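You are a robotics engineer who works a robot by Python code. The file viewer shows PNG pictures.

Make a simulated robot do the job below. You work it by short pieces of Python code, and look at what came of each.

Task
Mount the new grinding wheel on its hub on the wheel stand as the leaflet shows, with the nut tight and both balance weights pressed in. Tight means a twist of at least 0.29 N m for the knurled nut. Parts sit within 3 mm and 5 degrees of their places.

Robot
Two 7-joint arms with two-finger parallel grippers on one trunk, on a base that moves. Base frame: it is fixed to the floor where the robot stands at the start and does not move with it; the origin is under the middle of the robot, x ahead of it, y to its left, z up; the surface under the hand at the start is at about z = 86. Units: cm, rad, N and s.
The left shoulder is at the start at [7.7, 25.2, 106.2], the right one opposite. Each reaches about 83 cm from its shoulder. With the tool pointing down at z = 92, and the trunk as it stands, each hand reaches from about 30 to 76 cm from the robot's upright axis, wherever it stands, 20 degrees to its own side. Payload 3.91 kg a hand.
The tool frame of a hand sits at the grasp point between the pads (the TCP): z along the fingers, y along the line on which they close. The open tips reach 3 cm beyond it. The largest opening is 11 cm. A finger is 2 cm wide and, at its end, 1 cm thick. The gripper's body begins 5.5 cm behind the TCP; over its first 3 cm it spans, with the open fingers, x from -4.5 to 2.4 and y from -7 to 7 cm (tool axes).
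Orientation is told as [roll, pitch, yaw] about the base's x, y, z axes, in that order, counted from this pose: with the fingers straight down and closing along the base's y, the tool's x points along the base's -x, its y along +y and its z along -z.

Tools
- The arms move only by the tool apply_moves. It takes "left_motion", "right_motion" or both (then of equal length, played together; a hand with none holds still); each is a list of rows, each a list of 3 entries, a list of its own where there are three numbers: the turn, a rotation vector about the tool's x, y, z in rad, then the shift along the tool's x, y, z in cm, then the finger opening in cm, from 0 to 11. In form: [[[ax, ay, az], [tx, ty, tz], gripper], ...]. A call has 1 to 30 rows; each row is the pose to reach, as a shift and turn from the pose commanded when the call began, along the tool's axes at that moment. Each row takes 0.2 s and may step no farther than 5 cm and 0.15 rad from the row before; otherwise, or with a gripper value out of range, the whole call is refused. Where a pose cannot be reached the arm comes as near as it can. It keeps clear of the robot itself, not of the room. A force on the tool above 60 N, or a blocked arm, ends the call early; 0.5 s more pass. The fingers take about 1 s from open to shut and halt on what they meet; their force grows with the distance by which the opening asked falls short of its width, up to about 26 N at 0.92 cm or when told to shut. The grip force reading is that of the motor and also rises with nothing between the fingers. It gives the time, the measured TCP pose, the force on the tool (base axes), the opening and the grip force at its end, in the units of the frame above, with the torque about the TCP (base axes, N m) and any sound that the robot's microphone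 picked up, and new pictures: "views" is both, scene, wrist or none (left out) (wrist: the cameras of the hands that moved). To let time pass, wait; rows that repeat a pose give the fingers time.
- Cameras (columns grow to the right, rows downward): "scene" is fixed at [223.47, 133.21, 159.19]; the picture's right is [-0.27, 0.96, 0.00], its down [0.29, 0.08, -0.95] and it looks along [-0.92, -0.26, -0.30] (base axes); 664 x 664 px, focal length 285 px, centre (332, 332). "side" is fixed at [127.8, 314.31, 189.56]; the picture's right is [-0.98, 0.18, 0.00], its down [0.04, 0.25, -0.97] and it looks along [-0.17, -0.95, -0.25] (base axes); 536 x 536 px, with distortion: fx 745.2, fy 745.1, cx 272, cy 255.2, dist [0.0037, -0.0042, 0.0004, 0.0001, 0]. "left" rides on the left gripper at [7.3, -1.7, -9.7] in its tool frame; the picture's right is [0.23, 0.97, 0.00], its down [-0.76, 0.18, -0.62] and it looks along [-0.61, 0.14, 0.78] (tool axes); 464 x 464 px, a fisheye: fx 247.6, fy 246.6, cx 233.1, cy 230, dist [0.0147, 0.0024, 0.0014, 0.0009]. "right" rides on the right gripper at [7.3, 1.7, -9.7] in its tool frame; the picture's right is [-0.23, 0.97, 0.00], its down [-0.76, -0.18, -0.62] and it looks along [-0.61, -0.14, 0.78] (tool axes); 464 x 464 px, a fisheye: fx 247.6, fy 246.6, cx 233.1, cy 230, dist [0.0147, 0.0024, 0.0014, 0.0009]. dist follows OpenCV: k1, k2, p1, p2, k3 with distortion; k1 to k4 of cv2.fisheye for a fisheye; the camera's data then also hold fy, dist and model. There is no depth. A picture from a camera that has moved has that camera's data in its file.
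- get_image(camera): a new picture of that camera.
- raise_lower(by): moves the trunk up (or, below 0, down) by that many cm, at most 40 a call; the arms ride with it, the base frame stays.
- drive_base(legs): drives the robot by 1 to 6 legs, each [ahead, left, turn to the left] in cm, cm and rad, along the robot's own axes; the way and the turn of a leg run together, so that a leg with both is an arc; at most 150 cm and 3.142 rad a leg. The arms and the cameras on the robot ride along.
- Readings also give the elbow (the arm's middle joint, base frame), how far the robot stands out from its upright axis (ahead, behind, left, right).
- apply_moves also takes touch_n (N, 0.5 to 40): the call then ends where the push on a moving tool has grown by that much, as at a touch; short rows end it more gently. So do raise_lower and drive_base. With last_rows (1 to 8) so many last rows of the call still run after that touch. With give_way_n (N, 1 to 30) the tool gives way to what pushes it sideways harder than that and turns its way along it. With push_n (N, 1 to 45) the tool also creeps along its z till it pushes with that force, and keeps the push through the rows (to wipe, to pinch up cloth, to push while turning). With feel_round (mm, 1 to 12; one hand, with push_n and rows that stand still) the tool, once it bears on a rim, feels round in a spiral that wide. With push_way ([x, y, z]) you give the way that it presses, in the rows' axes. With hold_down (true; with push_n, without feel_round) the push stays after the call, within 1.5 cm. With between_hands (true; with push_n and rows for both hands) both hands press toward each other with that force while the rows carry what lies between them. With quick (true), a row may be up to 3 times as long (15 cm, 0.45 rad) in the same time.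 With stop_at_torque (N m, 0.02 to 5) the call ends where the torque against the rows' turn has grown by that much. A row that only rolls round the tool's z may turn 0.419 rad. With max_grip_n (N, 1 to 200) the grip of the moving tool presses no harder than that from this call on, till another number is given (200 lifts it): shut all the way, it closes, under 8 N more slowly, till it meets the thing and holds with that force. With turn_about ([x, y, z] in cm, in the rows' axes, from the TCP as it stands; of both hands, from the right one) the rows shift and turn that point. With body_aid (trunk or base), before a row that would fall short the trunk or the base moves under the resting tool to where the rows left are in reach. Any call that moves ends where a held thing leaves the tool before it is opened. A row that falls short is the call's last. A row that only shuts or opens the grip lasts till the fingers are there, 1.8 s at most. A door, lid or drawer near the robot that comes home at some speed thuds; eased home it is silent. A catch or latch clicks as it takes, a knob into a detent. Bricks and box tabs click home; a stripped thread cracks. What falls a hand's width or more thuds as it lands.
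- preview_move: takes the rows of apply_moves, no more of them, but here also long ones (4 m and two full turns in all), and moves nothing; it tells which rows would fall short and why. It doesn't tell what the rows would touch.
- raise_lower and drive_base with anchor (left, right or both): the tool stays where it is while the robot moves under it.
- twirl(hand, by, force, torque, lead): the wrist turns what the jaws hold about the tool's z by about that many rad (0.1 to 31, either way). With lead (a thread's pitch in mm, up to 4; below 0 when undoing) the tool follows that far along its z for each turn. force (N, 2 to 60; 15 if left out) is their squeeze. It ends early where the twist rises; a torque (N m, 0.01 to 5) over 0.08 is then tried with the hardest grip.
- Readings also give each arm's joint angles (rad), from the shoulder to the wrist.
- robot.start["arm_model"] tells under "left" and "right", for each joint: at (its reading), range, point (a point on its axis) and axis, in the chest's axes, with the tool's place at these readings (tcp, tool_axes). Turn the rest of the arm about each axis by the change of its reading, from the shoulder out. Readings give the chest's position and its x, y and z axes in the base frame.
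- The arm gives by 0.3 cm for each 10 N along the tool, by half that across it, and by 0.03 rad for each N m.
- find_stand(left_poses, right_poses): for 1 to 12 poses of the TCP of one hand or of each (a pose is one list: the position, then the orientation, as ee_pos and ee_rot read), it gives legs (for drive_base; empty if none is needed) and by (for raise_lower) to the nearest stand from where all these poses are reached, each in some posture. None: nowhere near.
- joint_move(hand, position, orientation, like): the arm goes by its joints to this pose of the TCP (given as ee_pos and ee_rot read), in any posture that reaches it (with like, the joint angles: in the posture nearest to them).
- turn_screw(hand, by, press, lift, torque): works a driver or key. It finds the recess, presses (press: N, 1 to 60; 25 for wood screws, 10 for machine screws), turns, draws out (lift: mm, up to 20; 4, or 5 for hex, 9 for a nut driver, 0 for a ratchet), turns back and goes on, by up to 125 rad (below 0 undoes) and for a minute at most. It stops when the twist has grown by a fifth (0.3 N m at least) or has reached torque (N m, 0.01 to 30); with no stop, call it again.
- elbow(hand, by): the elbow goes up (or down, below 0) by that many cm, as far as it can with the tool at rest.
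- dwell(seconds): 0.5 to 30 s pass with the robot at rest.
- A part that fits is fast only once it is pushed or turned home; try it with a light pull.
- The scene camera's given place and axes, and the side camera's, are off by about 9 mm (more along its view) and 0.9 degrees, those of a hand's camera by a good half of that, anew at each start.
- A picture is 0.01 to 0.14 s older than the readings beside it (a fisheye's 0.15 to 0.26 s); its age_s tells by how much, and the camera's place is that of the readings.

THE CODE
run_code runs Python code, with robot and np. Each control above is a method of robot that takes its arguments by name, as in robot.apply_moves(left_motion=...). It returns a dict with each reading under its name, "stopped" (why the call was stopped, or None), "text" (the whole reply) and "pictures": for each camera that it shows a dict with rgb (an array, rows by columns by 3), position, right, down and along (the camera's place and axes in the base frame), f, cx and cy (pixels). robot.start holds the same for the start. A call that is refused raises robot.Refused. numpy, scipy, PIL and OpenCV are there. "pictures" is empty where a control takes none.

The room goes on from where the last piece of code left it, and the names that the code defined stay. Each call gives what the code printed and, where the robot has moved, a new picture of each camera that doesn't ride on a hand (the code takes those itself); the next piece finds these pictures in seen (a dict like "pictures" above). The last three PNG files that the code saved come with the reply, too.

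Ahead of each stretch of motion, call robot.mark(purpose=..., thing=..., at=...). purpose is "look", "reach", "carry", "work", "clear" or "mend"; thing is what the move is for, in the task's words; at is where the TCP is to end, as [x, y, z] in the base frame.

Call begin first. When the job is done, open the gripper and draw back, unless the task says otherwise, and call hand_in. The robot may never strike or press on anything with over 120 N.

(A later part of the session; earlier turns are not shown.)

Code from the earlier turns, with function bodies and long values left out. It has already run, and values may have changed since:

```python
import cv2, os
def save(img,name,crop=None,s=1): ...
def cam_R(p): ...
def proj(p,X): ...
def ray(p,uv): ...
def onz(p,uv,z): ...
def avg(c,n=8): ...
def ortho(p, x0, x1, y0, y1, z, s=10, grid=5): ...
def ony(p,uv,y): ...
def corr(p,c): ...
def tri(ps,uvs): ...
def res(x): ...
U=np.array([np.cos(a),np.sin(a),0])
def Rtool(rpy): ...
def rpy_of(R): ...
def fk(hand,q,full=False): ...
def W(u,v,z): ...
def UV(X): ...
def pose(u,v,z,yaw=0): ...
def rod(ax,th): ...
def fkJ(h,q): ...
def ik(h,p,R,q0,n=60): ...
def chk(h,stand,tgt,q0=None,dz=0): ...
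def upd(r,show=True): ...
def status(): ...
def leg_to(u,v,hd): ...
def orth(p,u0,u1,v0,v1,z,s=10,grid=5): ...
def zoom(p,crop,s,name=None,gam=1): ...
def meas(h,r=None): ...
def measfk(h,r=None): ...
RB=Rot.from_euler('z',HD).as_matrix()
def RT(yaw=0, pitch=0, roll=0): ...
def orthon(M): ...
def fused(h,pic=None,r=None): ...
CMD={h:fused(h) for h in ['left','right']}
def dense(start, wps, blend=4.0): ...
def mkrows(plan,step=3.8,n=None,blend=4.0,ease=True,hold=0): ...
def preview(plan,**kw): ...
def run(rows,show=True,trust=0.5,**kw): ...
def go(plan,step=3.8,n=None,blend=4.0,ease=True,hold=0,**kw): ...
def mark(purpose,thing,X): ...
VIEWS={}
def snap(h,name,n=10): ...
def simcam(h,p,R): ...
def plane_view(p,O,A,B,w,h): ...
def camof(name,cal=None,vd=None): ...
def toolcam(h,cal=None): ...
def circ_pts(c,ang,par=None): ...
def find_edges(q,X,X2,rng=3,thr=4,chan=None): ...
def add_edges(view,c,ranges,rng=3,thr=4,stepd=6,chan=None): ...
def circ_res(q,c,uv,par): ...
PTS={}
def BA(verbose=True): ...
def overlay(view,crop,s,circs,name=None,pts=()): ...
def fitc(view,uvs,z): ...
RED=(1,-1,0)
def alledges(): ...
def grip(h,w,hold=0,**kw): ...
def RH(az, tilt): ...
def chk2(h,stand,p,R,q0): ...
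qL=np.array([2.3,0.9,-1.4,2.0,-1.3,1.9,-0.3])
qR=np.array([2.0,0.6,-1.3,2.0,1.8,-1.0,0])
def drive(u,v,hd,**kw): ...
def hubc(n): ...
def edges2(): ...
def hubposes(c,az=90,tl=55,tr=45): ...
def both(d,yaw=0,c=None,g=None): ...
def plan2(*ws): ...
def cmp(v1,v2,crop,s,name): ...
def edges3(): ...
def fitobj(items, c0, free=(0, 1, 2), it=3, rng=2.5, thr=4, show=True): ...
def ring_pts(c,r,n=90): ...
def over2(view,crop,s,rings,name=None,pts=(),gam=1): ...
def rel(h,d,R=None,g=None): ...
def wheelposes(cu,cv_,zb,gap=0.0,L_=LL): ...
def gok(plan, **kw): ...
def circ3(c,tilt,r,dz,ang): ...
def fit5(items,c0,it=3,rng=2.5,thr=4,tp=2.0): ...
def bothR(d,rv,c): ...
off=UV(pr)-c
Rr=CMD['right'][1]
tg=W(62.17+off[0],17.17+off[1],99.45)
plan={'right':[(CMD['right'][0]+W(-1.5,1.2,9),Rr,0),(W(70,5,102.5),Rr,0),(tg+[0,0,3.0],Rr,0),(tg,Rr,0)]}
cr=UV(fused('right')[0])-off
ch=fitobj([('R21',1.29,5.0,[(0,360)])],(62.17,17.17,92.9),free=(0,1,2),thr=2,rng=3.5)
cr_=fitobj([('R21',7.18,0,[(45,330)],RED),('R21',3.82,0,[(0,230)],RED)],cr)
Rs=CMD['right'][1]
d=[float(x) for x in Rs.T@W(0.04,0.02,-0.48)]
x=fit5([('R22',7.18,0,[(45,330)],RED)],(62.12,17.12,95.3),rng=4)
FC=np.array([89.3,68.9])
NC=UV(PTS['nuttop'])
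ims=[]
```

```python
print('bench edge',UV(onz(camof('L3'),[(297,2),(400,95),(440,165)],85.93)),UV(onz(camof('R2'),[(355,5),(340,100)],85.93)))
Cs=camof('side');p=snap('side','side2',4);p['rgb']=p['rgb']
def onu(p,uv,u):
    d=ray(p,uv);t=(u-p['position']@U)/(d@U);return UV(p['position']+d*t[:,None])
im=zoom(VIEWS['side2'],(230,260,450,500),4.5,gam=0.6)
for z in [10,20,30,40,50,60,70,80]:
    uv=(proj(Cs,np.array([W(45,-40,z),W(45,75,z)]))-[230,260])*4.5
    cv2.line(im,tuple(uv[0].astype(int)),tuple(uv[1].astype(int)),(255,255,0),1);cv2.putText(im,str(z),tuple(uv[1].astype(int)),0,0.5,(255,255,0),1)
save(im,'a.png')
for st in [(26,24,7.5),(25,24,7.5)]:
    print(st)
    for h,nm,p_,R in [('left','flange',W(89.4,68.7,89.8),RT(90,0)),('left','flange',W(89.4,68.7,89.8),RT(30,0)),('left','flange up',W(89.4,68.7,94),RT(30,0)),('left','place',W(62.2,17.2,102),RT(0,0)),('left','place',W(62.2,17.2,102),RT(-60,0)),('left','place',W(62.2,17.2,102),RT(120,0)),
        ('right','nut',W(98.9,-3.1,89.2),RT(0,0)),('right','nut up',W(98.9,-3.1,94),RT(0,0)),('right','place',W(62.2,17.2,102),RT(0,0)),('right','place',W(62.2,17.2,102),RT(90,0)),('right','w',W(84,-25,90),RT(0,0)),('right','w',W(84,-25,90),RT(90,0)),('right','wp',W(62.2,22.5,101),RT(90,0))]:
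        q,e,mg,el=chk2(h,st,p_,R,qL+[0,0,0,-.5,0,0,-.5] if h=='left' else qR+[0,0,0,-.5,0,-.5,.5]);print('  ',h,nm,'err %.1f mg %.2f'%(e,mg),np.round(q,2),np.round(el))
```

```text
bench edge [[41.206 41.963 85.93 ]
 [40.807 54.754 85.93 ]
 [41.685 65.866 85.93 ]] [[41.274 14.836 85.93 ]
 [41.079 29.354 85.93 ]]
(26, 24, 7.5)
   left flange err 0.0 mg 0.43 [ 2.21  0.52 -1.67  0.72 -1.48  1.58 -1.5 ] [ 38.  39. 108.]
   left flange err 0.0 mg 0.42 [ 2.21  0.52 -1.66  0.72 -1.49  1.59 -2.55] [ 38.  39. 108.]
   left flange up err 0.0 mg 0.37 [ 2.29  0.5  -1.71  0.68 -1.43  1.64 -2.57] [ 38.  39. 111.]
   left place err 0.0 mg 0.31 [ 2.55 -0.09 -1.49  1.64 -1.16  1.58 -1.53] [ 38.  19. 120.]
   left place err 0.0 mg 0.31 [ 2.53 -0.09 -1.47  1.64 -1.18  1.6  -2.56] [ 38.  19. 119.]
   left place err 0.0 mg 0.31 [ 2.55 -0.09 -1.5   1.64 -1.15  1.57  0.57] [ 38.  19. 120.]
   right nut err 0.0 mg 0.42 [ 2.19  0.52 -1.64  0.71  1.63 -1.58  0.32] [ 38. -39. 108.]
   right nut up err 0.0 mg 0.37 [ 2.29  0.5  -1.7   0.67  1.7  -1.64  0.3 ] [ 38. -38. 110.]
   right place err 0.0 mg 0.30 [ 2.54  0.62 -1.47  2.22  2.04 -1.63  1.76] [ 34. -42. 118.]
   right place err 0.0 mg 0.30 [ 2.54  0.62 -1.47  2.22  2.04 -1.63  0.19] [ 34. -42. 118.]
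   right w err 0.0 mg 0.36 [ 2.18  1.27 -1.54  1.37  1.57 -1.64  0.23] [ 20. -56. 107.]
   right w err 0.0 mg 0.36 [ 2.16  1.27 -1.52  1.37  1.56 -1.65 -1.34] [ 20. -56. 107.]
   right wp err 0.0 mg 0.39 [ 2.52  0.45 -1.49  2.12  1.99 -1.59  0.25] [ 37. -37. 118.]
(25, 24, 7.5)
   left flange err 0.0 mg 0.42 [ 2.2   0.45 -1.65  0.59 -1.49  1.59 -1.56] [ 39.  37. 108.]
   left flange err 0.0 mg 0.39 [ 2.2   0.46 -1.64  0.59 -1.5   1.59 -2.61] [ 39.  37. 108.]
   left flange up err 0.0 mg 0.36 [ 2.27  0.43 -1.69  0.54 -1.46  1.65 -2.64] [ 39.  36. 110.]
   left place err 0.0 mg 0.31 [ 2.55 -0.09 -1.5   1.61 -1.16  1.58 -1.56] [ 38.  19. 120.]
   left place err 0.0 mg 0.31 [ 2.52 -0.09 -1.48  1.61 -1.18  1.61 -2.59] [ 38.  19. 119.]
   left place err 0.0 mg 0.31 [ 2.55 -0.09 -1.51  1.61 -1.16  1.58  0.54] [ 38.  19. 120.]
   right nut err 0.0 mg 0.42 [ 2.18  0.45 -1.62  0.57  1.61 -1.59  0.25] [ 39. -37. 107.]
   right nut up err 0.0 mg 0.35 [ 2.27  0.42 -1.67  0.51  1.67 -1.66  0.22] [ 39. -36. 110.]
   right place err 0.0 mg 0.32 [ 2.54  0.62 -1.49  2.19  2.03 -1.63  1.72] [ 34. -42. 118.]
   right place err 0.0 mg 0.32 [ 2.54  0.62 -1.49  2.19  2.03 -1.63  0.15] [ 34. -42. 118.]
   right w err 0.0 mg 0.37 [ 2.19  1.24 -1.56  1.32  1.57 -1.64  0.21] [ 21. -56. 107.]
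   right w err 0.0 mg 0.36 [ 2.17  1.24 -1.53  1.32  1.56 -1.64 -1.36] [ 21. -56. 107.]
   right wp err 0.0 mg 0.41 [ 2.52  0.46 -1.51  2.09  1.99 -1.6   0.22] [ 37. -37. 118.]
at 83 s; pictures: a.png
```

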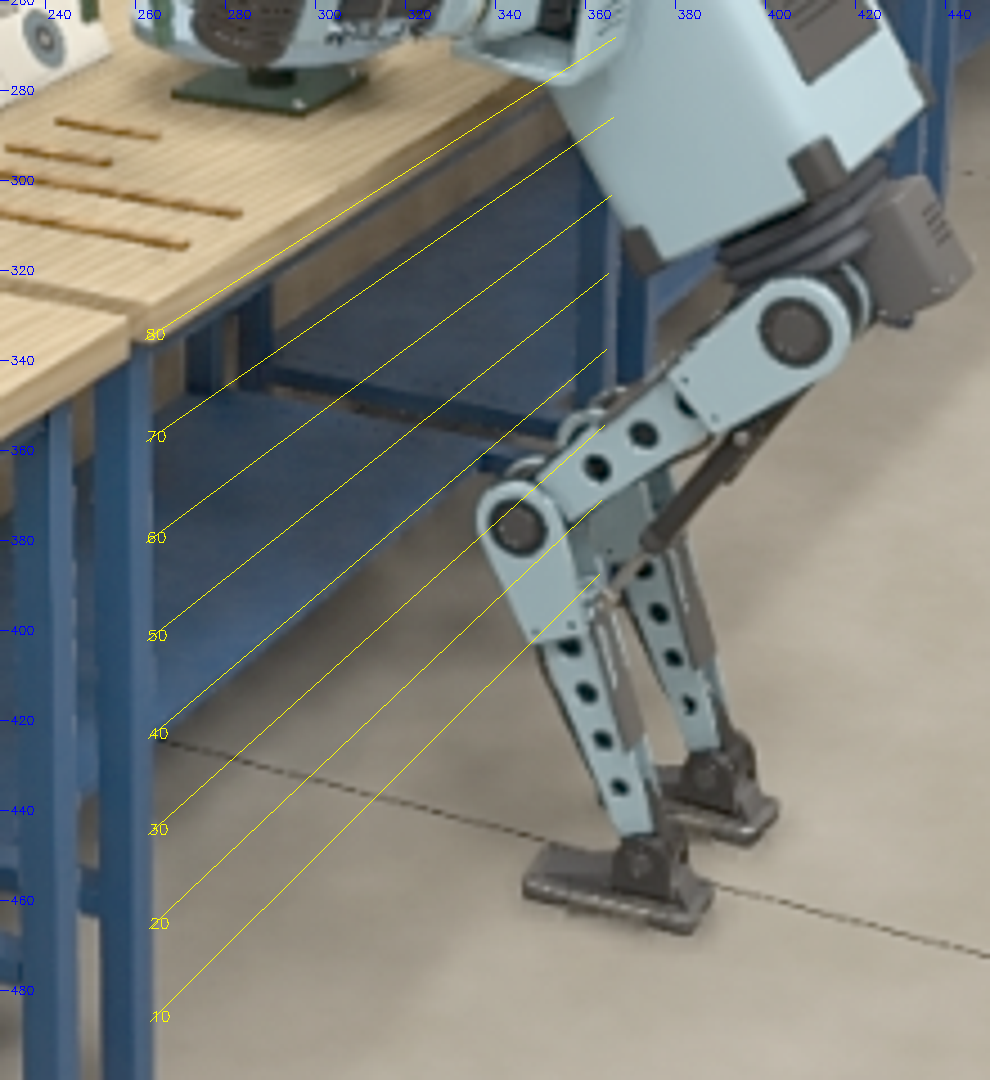

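```python
pr,Rr=CMD['right']
mark('clear','second blotter',W(73,-28,101))
go({'right':[(pr+[0,0,4.5],Rr,4.3),(W(66,-3,103.5),RT(0,0),6),(W(73,-28,101),RT(-7,0),8)]},blend=3,max_grip_n=200,show=False)
mark('reach','flange',W(66,66.5,101))
drive(25,24,7.5)
plan={'left':[(W(84,68.7,97),RT(80,0),11),(W(89.4,68.7,93),RT(80,0),10.8)]}
preview(plan)
```

```text
t 89.0 stopped: None
  left uvz [ 66.297  66.713 100.89 ] rpy [-0.229 10.199 77.475] w 10.44 gf 0.1 F [ 0.625 -0.139  0.8  ] T [ 0.037  0.017 -0.02 ] q [ 2.306  1.196 -1.37   1.805 -1.243  1.845 -1.223]
  right uvz [ 81.761  -2.089 100.88 ] rpy [0.229 0.229 0.068] w 8.0 gf 0.0 F [ 0.735 -0.435 -0.3  ] T [0.008 0.006 0.   ] q [ 2.379  0.949 -1.497  1.642  1.74  -1.829  0.848]
  base uv [24.941 24.39 ] hd 7.2 chest z 107.07
every row is in reach
at 89 s; pictures: scene, side
```

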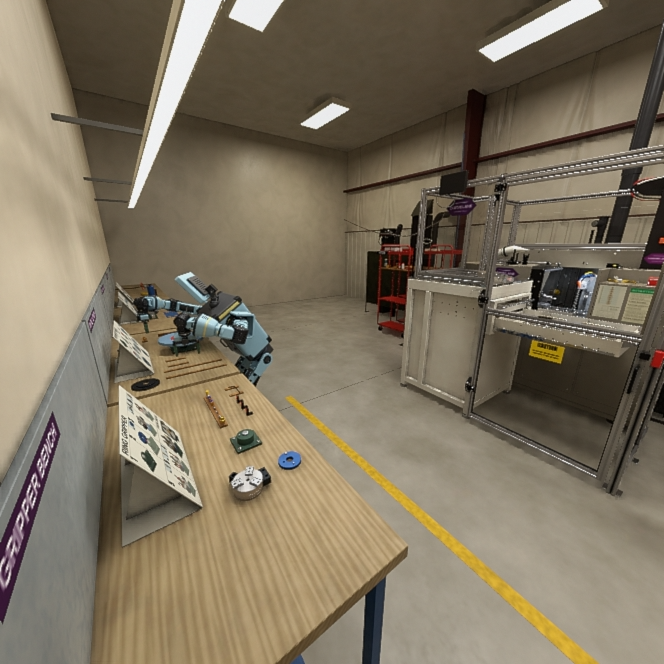

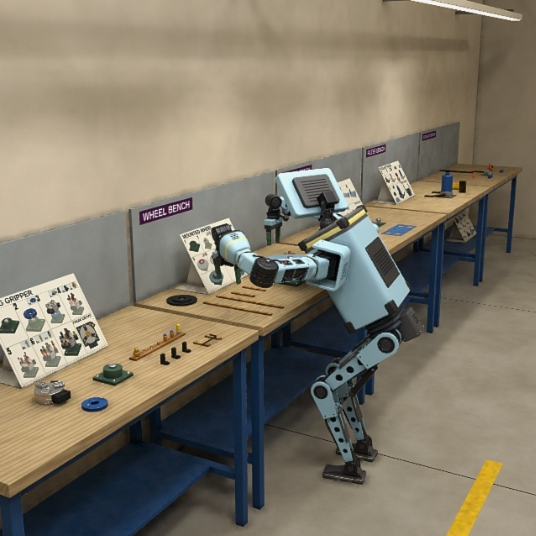

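```python
snap('left','L23',30);snap('right','R23',12)
save(VIEWS['L23']['rgb'],'a.png',None,2);save(VIEWS['R23']['rgb'],'b.png',None,2)
p=dict(camof('L23'));p['rgb']=(255*(p['rgb']/255.)**0.5).astype(np.uint8)
save(orth(p,80,99,59,78,86.75,45,5),'c.png')
```

```text
at 89 s; pictures: a.png, b.png, c.png
```

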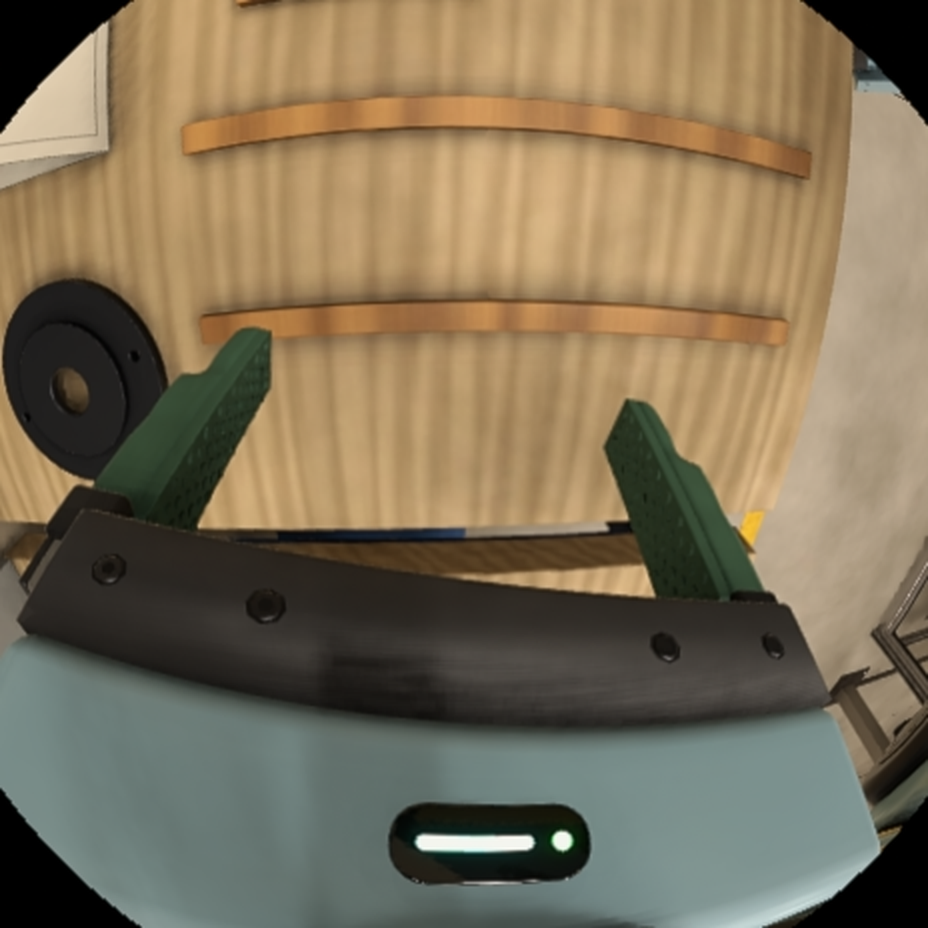

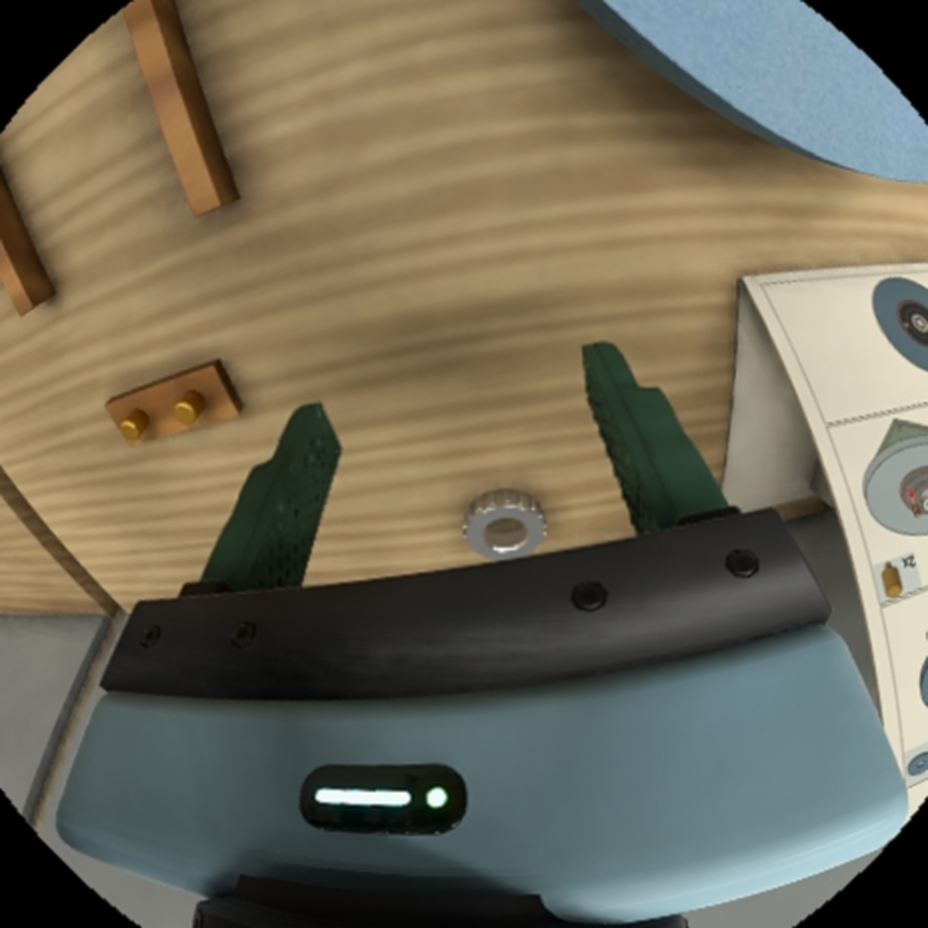

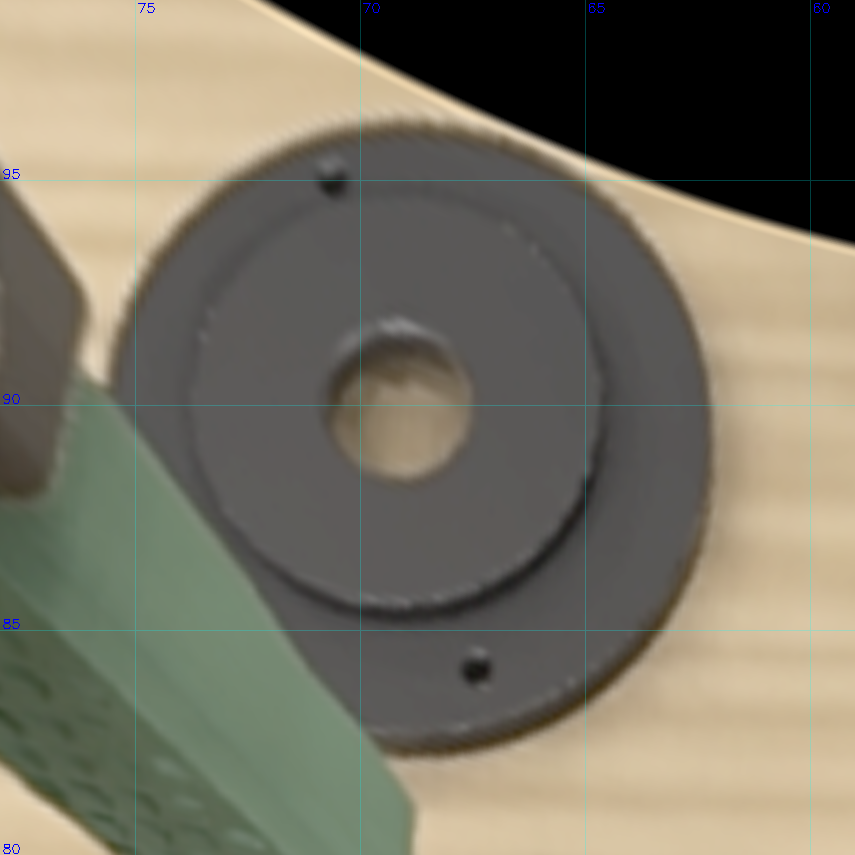

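```python
for h in CMD: CMD[h]=fused(h)
plan={'left':[(W(85,68.8,96),RT(77.5,0),11),(W(89.55,68.95,93.5),RT(77.5,0),10.8),(W(89.55,68.95,91.8),RT(77.5,0),10.8)]}
preview(plan)
mark('reach','flange',W(89.55,68.95,89.75))
go(plan)
snap('left','L24',30)
FC=np.array([89.55,68.95])
over2('L24',(80,40,380,290),4,[((*FC,86.75),6.75),((*FC,87.3),4.5),((*FC,87.3),1.55)],'a.png',gam=0.5);
```

```text
every row is in reach
t 91.2 stopped: None
  left uvz [89.482 68.789 91.67 ] rpy [ 0.057  0.    77.303] w 10.96 gf 0.1 F [-0.529 -0.938  0.7  ] T [-0.017 -0.027  0.01 ] q [ 2.194  0.457 -1.508  0.59  -1.616  1.662 -1.785]
  right uvz [ 81.748  -2.074 100.89 ] rpy [0.229 0.229 0.068] w 8.0 gf 0.0 F [-0.267  0.811 -1.   ] T [-0.019  0.023  0.04 ] q [ 2.382  0.948 -1.496  1.641  1.742 -1.833  0.848]
  base uv [24.942 24.404] hd 7.2 chest z 107.01
  > left joints allow a turn about the tool's z of: [1.222, -4.712]
   left fused [89.522 68.817 91.643] minus aim [-0.028 -0.133 -0.157] rot deg [-0.016 -0.01  -0.142]
at 91 s; pictures: scene, side, a.png
```

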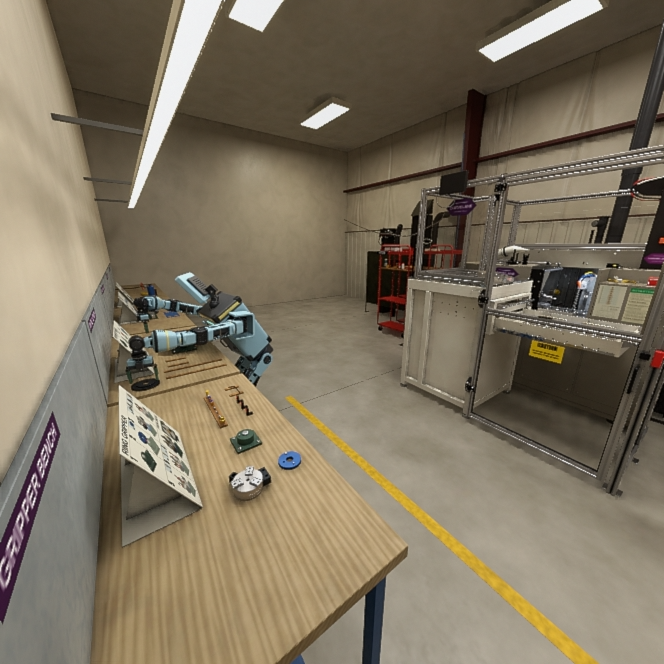

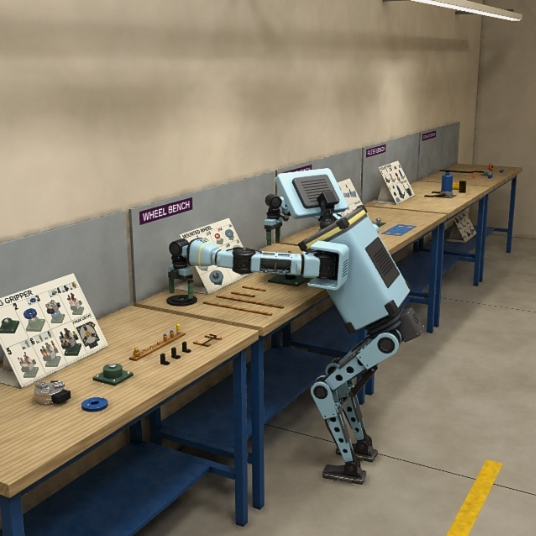

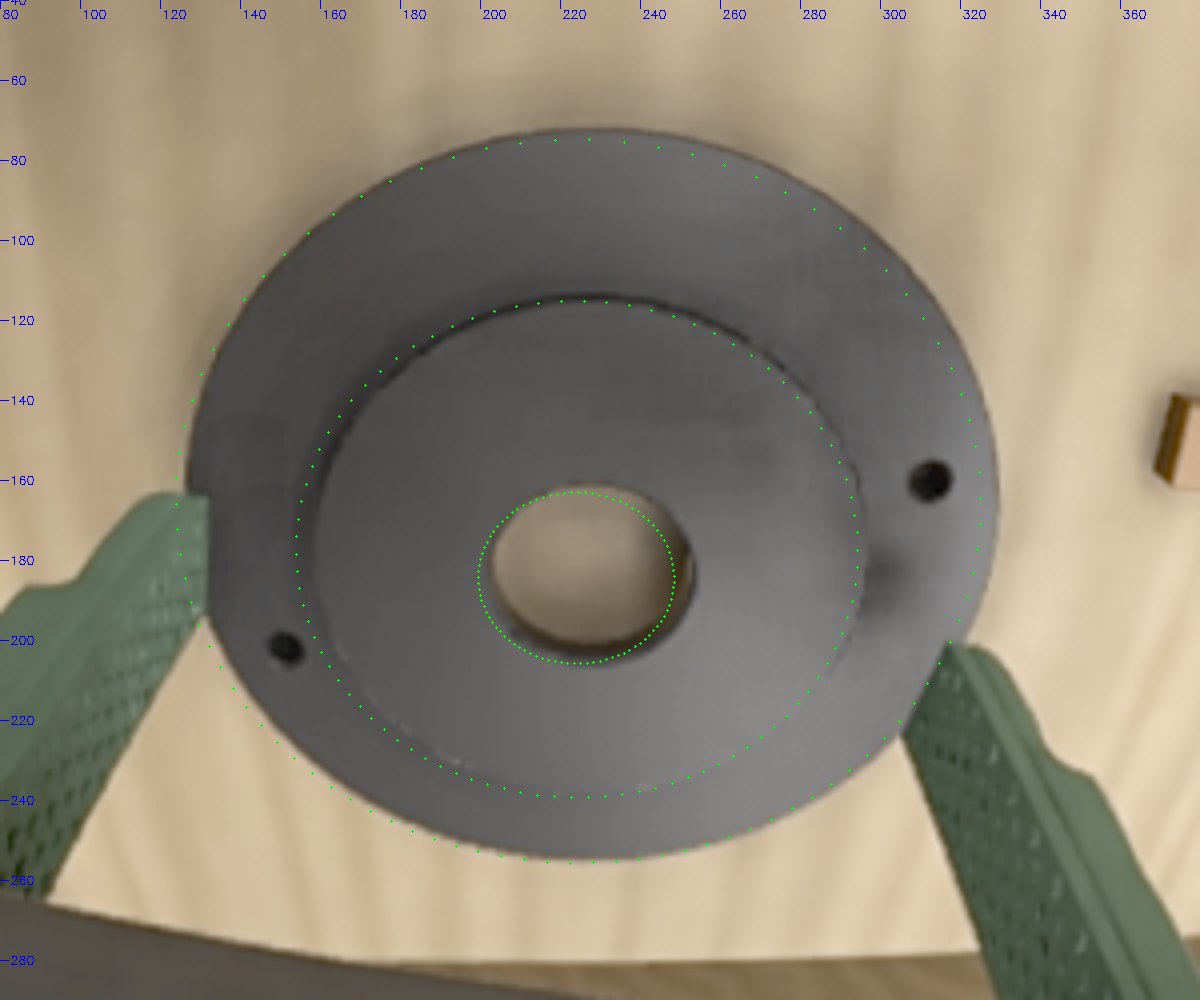

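```python
for v in ['L23','L24']:
    VIEWS[v+'g']=dict(VIEWS[v]);VIEWS[v+'g']['rgb']=(255*(VIEWS[v]['rgb']/255.)**0.5).astype(np.uint8)
cf=fitobj([('L24g',6.75,0,[(20,165),(200,345)])],(89.3,68.87,86.8),rng=3)
cf2=fitobj([('L24g',6.75,0,[(20,165),(200,345)]),('L23g',6.75,0,[(-50,100)])],cf,rng=3)
cb=fitobj([('L24g',1.62,0,[(-170,-10)])],(89.3,68.87,87.3),rng=3,thr=3)
for z in [87.2,87.3,87.4]:
    print(z,'boss',fitc('L24',[(228,115.3),(161,165),(296,180),(228,237),(196,231),(178,134),(283,140)],z),'bore',fitc('L24',[(228,160.3),(202,182),(254,183),(227,206.5)],z))
H=UV(onz(camof('L24'),[(312.6,160.2),(151.5,202.2)],cf[2]));print(H,H.mean(0),np.linalg.norm(H[0]-H[1])/2,np.degrees(np.arctan2(*(H[1]-H[0])[[1,0]])))
print('hole r',fitc('L24',[(307,160.5),(318.2,159.7),(313,154.8),(312,165.7)],cf[2]))
zoom(VIEWS['R23'],(430,270,464,310),20,'a.png');
```

```text
fit [89.304 68.764 86.89 ] n 73 med res 0.09
fit [89.307 68.764 86.902] n 97 med res 0.17
fit [89.277 68.846 87.465] n 39 med res 0.27
87.2 boss [89.322 68.906  4.419  0.03 ] bore [89.303 68.936  1.666  0.011]
87.3 boss [89.322 68.853  4.388  0.029] bore [89.303 68.882  1.654  0.011]
87.4 boss [89.321 68.8    4.356  0.029] bore [89.302 68.829  1.642  0.011]
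[[83.931 67.229 86.89 ]
 [94.65  70.357 86.89 ]] [89.29  68.793 86.89 ] 5.583551576383577 16.270263674618196
hole r [83.928 67.236  0.38   0.002]
at 91 s; pictures: a.png
```

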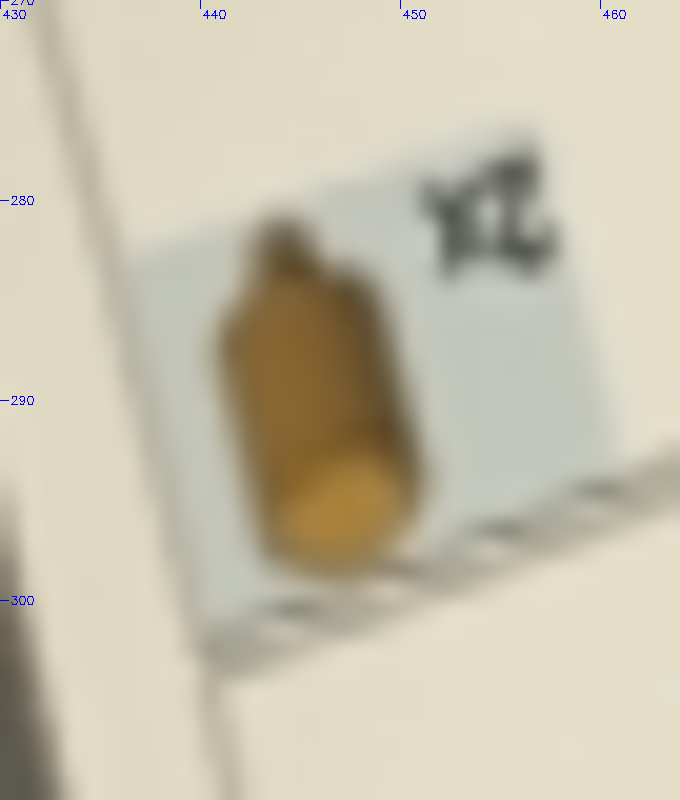

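```python
CMD['left']=fused('left')
gp=W(89.30,68.78,89.65)
go({'left':[(gp+[0,0,0.9],RT(77.5,0),9.9),(gp,RT(77.5,0),9.9)]},step=0.4,blend=0.2,touch_n=2.5)
run({'left_motion':[[[0,0,0],[0,0,0.04],0]]*4})
snap('left','L25',20)
over2('L25',(80,40,380,290),4,[((89.3,68.78,86.9),6.75),((89.3,68.78,87.47),4.35),((89.3,68.78,87.47),1.63)],'a.png',gam=0.5);
```

```text
t 93.5 stopped: stopped in row 8 (left hand): the force on the tool changed by as much as was asked; the commanded pose now lies on the row's line, as far along as the tool got
  left uvz [89.196 68.905 90.   ] rpy [-0.057 -0.115 77.36 ] w 9.9 gf 0.1 F [ 0.501 -0.623 -0.6  ] T [ 0.006  0.056 -0.01 ] q [ 2.166  0.489 -1.508  0.649 -1.618  1.637 -1.758]
  right uvz [ 81.745  -2.102 100.88 ] rpy [0.229 0.229 0.068] w 8.0 gf 0.0 F [ 0.718  0.064 -0.8  ] T [0.016 0.013 0.01 ] q [ 2.382  0.948 -1.496  1.641  1.742 -1.833  0.848]
  base uv [24.942 24.404] hd 7.2 chest z 107.01
  > left joints allow a turn about the tool's z of: [1.222, -4.712]
  > stopped in row 8 (left hand): the force on the tool changed by as much as was asked; the commanded pose now lies on the row's line, as far along as the tool got
   left fused [89.208 68.94  89.996] minus aim [-0.092  0.16   0.346] rot deg [ 0.059 -0.068 -0.132]
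t 94.6 stopped: None
  left uvz [89.222 68.888 90.01 ] rpy [-0.172 -0.115 77.589] w 8.78 gf 25.7 F [0.015 0.141 0.7  ] T [ 0.053 -0.034  0.11 ] q [ 2.166  0.489 -1.508  0.649 -1.618  1.637 -1.752]
  right uvz [ 81.759  -2.104 100.88 ] rpy [0.229 0.229 0.068] w 8.0 gf 0.0 F [-0.108 -0.344 -0.2  ] T [-0.002 -0.014  0.01 ] q [ 2.382  0.948 -1.496  1.641  1.742 -1.833  0.848]
  base uv [24.942 24.404] hd 7.2 chest z 107.01
  > left joints allow a turn about the tool's z of: [1.222, -4.712]
   left fused [89.253 68.921 90.01 ] minus aim [ 0.045 -0.018  0.054] rot deg [ 0.006 -0.098  0.313]
at 95 s; pictures: scene, side, a.png
```

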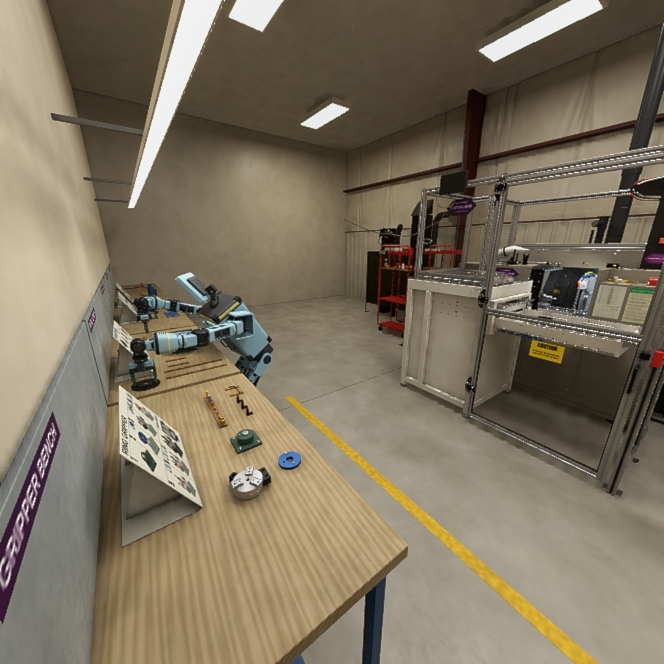

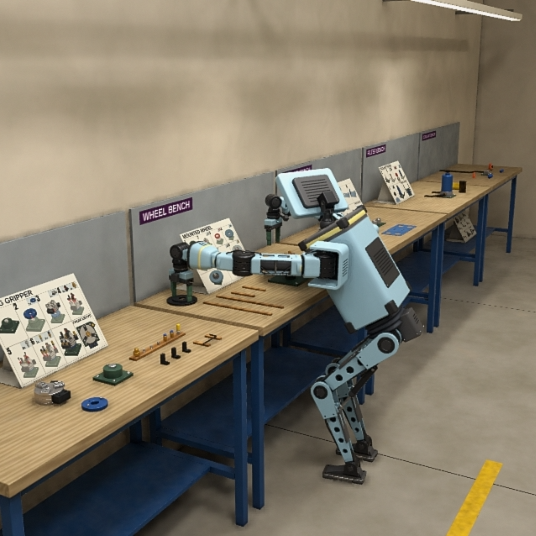

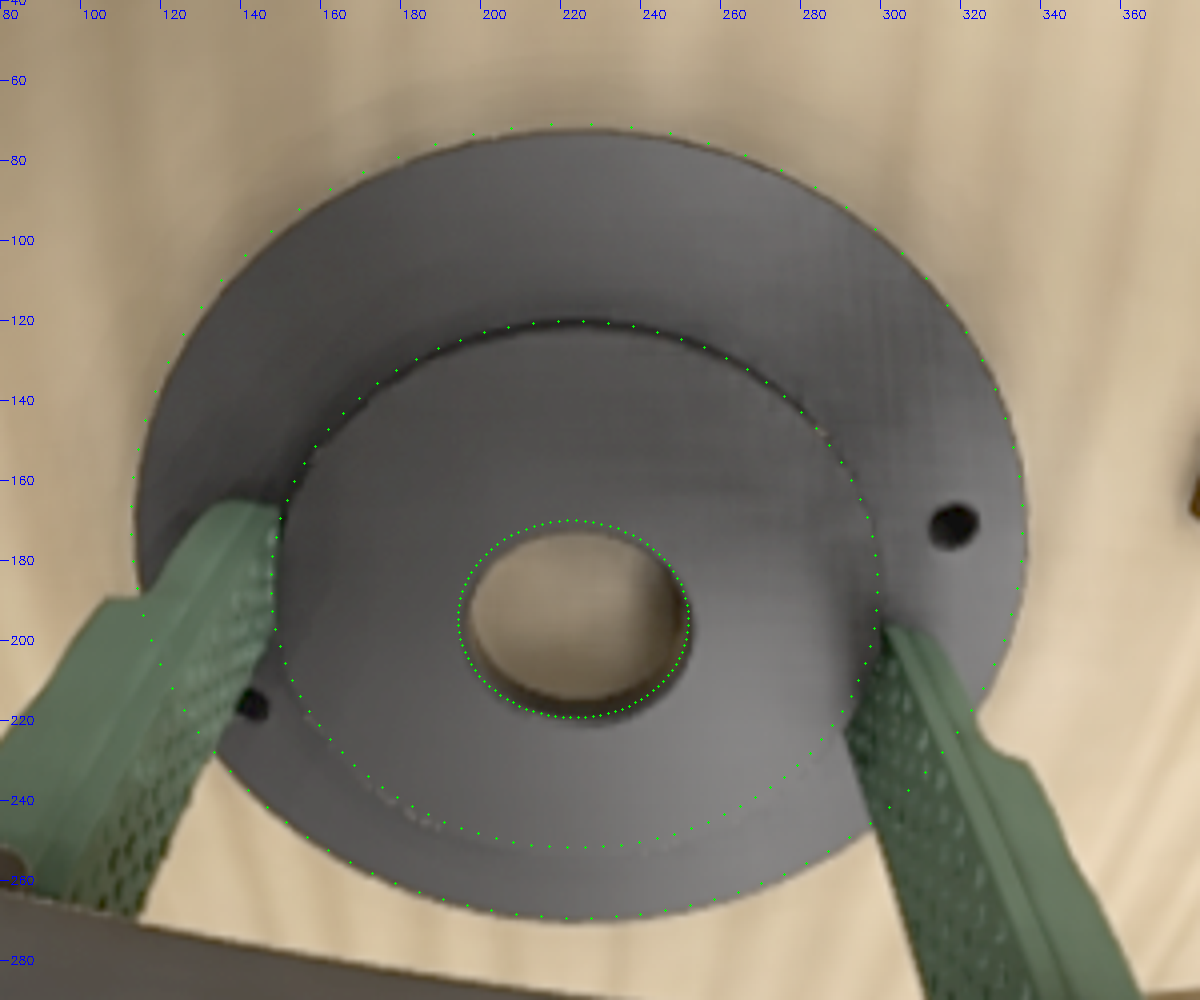

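```python
mark('carry','flange',W(62.15,17.16,99.3))
go({'left':[rel('left',(0,0,1.6))]},n=5,trust=1)
snap('left','L26',20)
for v in ['L25','L26']:
    VIEWS[v+'g']=dict(VIEWS[v]);VIEWS[v+'g']['rgb']=(255*(VIEWS[v]['rgb']/255.)**0.5).astype(np.uint8)
x0=fit5([('L25g',6.75,0,[(25,130),(195,335)])],(89.25,68.85,86.9));print(UV(VIEWS['L25']['tcp'])-x0[:3])
x=fit5([('L26g',6.75,0,[(25,130),(195,335)])],UV(VIEWS['L26']['tcp']-VIEWS['L25']['tcp'])+x0[:3]);print(UV(VIEWS['L26']['tcp'])-x[:3])
cmp('L25g','L26g',(80,40,380,290),4,'a.png')
```

```text
t 96.7 stopped: None
  left uvz [89.189 68.977 91.6  ] rpy [-0.172 -0.115 77.532] w 8.78 gf 26.6 F [ -0.608  -0.361 -11.2  ] T [-0.002 -0.014  0.01 ] q [ 2.192  0.482 -1.504  0.639 -1.616  1.663 -1.759]
  right uvz [ 81.792  -2.    100.81 ] rpy [0.115 0.229 0.068] w 8.0 gf 0.1 F [-0.171 -0.266  1.   ] T [-0.008 -0.006  0.   ] q [ 2.382  0.948 -1.496  1.641  1.742 -1.833  0.848]
  base uv [24.942 24.404] hd 7.2 chest z 106.97
  > left joints allow a turn about the tool's z of: [1.222, -4.712]
   left fused [89.35  68.916 91.575] minus aim [ 0.12  -0.015 -0.008] rot deg [-0.039 -0.009 -0.016]
fit5 [89.216 68.835 86.975  0.197 -0.154] n [82] med 0.09
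[0.038 0.086 3.035]
fit5 [89.313 68.833 88.541  0.109 -0.081] n [82] med 0.07
[0.037 0.083 3.035]
at 97 s; pictures: scene, side, a.png
```

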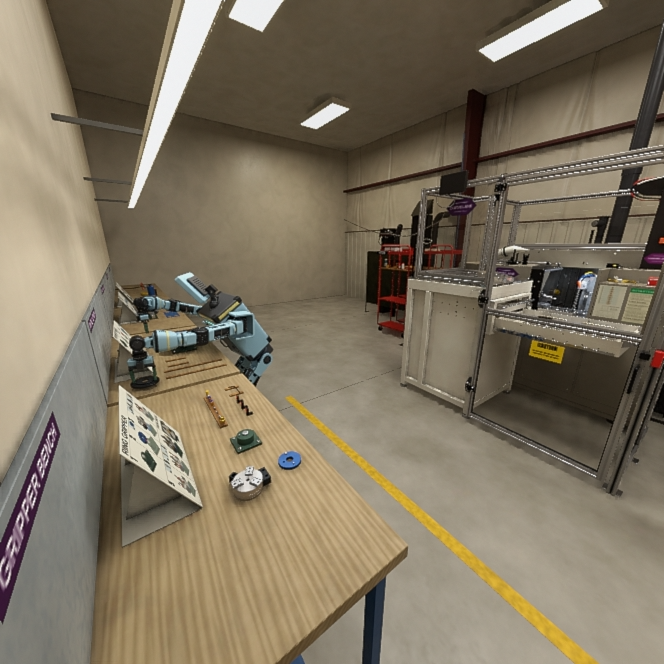

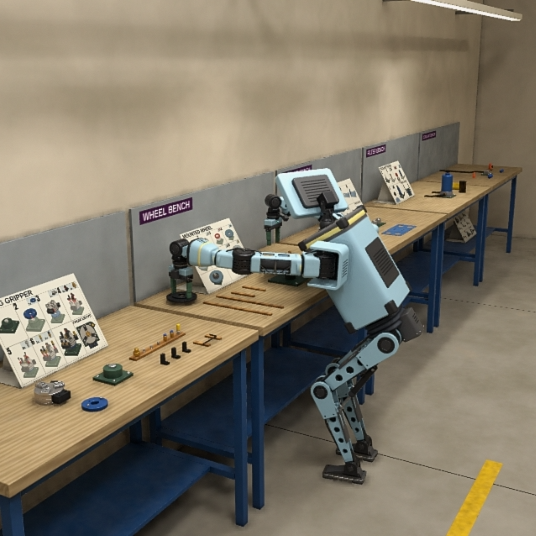

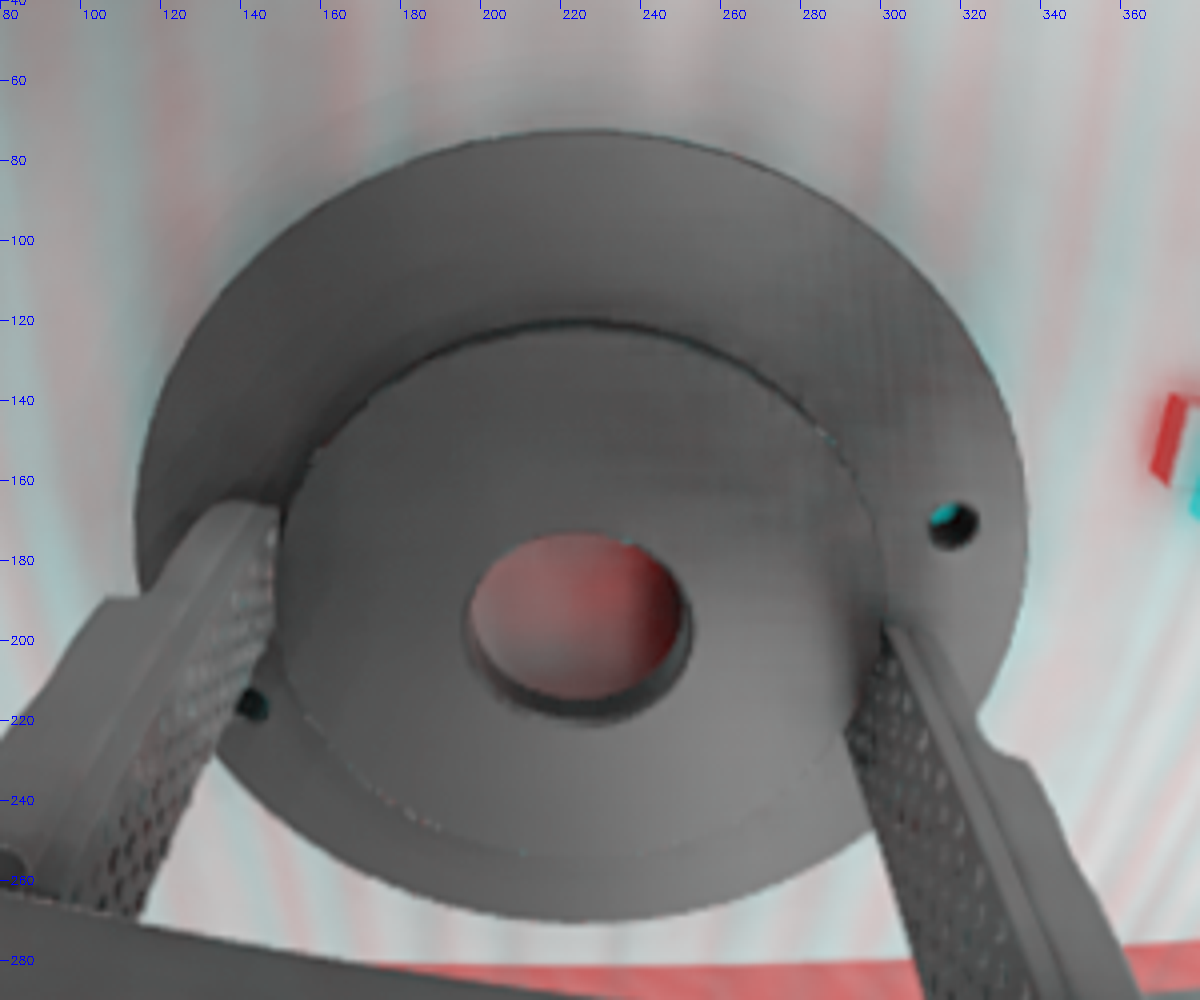

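```python
h1=UV(onz(camof('L26'),(318.3,171.5),x[2]))[0];ang=np.degrees(np.arctan2(x[1]-h1[1],x[0]-h1[0]));print(h1,ang)
pl,Rl=fused('left');yaw0=np.degrees(rpy_of(RB.T@Rl)[2]);yaw1=yaw0+89.7-ang;print(yaw0,yaw1)
offT=Rl.T@(W(*x[:3])-pl);print('flange in tool',offT)
Rf=RT(yaw1,0);tg=W(62.13,17.15,99.6)-Rf@offT
plan={'left':[(W(76,64,93),RT(yaw0+12,0),0),(W(65,48,96),RT(yaw0+35,0),0),(W(62.6,38,102.5),RT(yaw0+52,0),0),(tg+W(0,4,0.6),RT(yaw1-4,0),0),(tg,Rf,0)]}
preview(plan,step=2.7,blend=6);print(len(mkrows(plan,step=2.7,blend=6)['left_motion']),UV(tg))
o,s=dense((CMD['left'][0],CMD['left'][1],0),plan['left'],6);Y=UV(o[:,:3])
gap=np.hypot(Y[:,0]-62.15,Y[:,1]-17.16)-21.75;print('bottom z when over the rim',(Y[:,2]-4.03)[gap<0.5].min())
```

```text
[83.948 67.305 88.541] 15.900415484313898
77.50909792917794 151.30868244486405
flange in tool [0.092 0.025 3.034]
every row is in reach
27 [ 62.062  17.216 102.634]
bottom z when over the rim 97.22686898491357
at 97 s; pictures: scene, side
```

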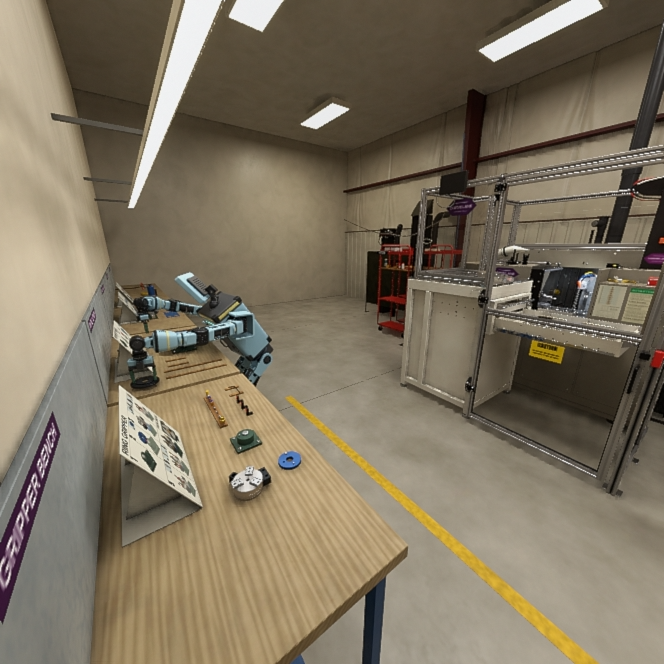

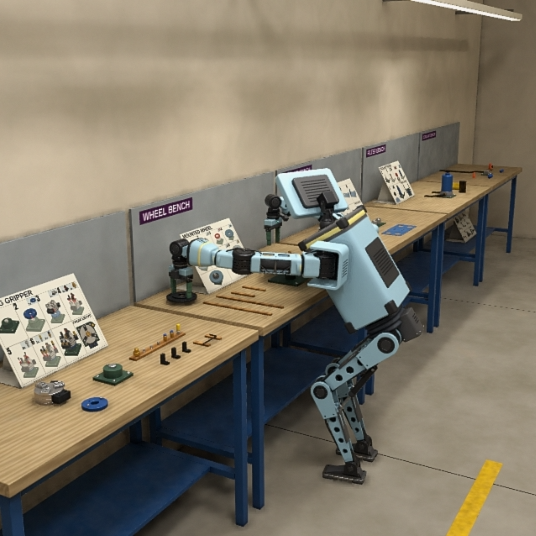

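```python
go(plan,step=2.7,blend=6,hold=1)
snap('left','L27',20)
def gam(v):
    VIEWS[v+'g']=dict(VIEWS[v]);VIEWS[v+'g']['rgb']=(255*(VIEWS[v]['rgb']/255.)**0.5).astype(np.uint8);return v+'g'
pl,Rl=fused('left')
x=fit5([(gam('L27'),6.75,0,[(25+74,130+74),(195+74,335+74)])],UV(pl+Rl@offT));print(Rl.T@(W(*x[:3])-pl))
over2('L27',(80,40,380,290),4,[(x[:3],6.75),(x[:3]+[0,0,.55],1.63),((62.13,17.15,97.9),1.29),((62.13,17.15,95.3),7.18)],'a.png',gam=0.6);
```

```text
t 103.1 stopped: None
  left uvz [ 62.294  17.096 102.77 ] rpy [  0.057   0.    151.444] w 8.78 gf 25.9 F [  0.405   0.454 -10.8  ] T [0.009 0.02  0.02 ] q [ 2.522 -0.099 -1.454  1.595 -1.183  1.634  1.103]
  right uvz [ 81.784  -2.007 100.97 ] rpy [0.229 0.229 0.068] w 8.0 gf 0.1 F [ 0.124  0.484 -0.1  ] T [0.003 0.028 0.02 ] q [ 2.379  0.948 -1.497  1.642  1.74  -1.829  0.848]
  base uv [24.942 24.404] hd 7.2 chest z 107.09
  > left joints allow a turn about the tool's z of: [4.189, -1.92]
   left fused [ 62.276  17.12  102.767] minus aim [ 0.214 -0.095  0.133] rot deg [0.01  0.    0.149]
fit5 [62.31  17.043 99.824 -0.16  -1.001] n [80] med 0.18
[0.067 0.052 2.944]
at 103 s; pictures: scene, side, a.png
```

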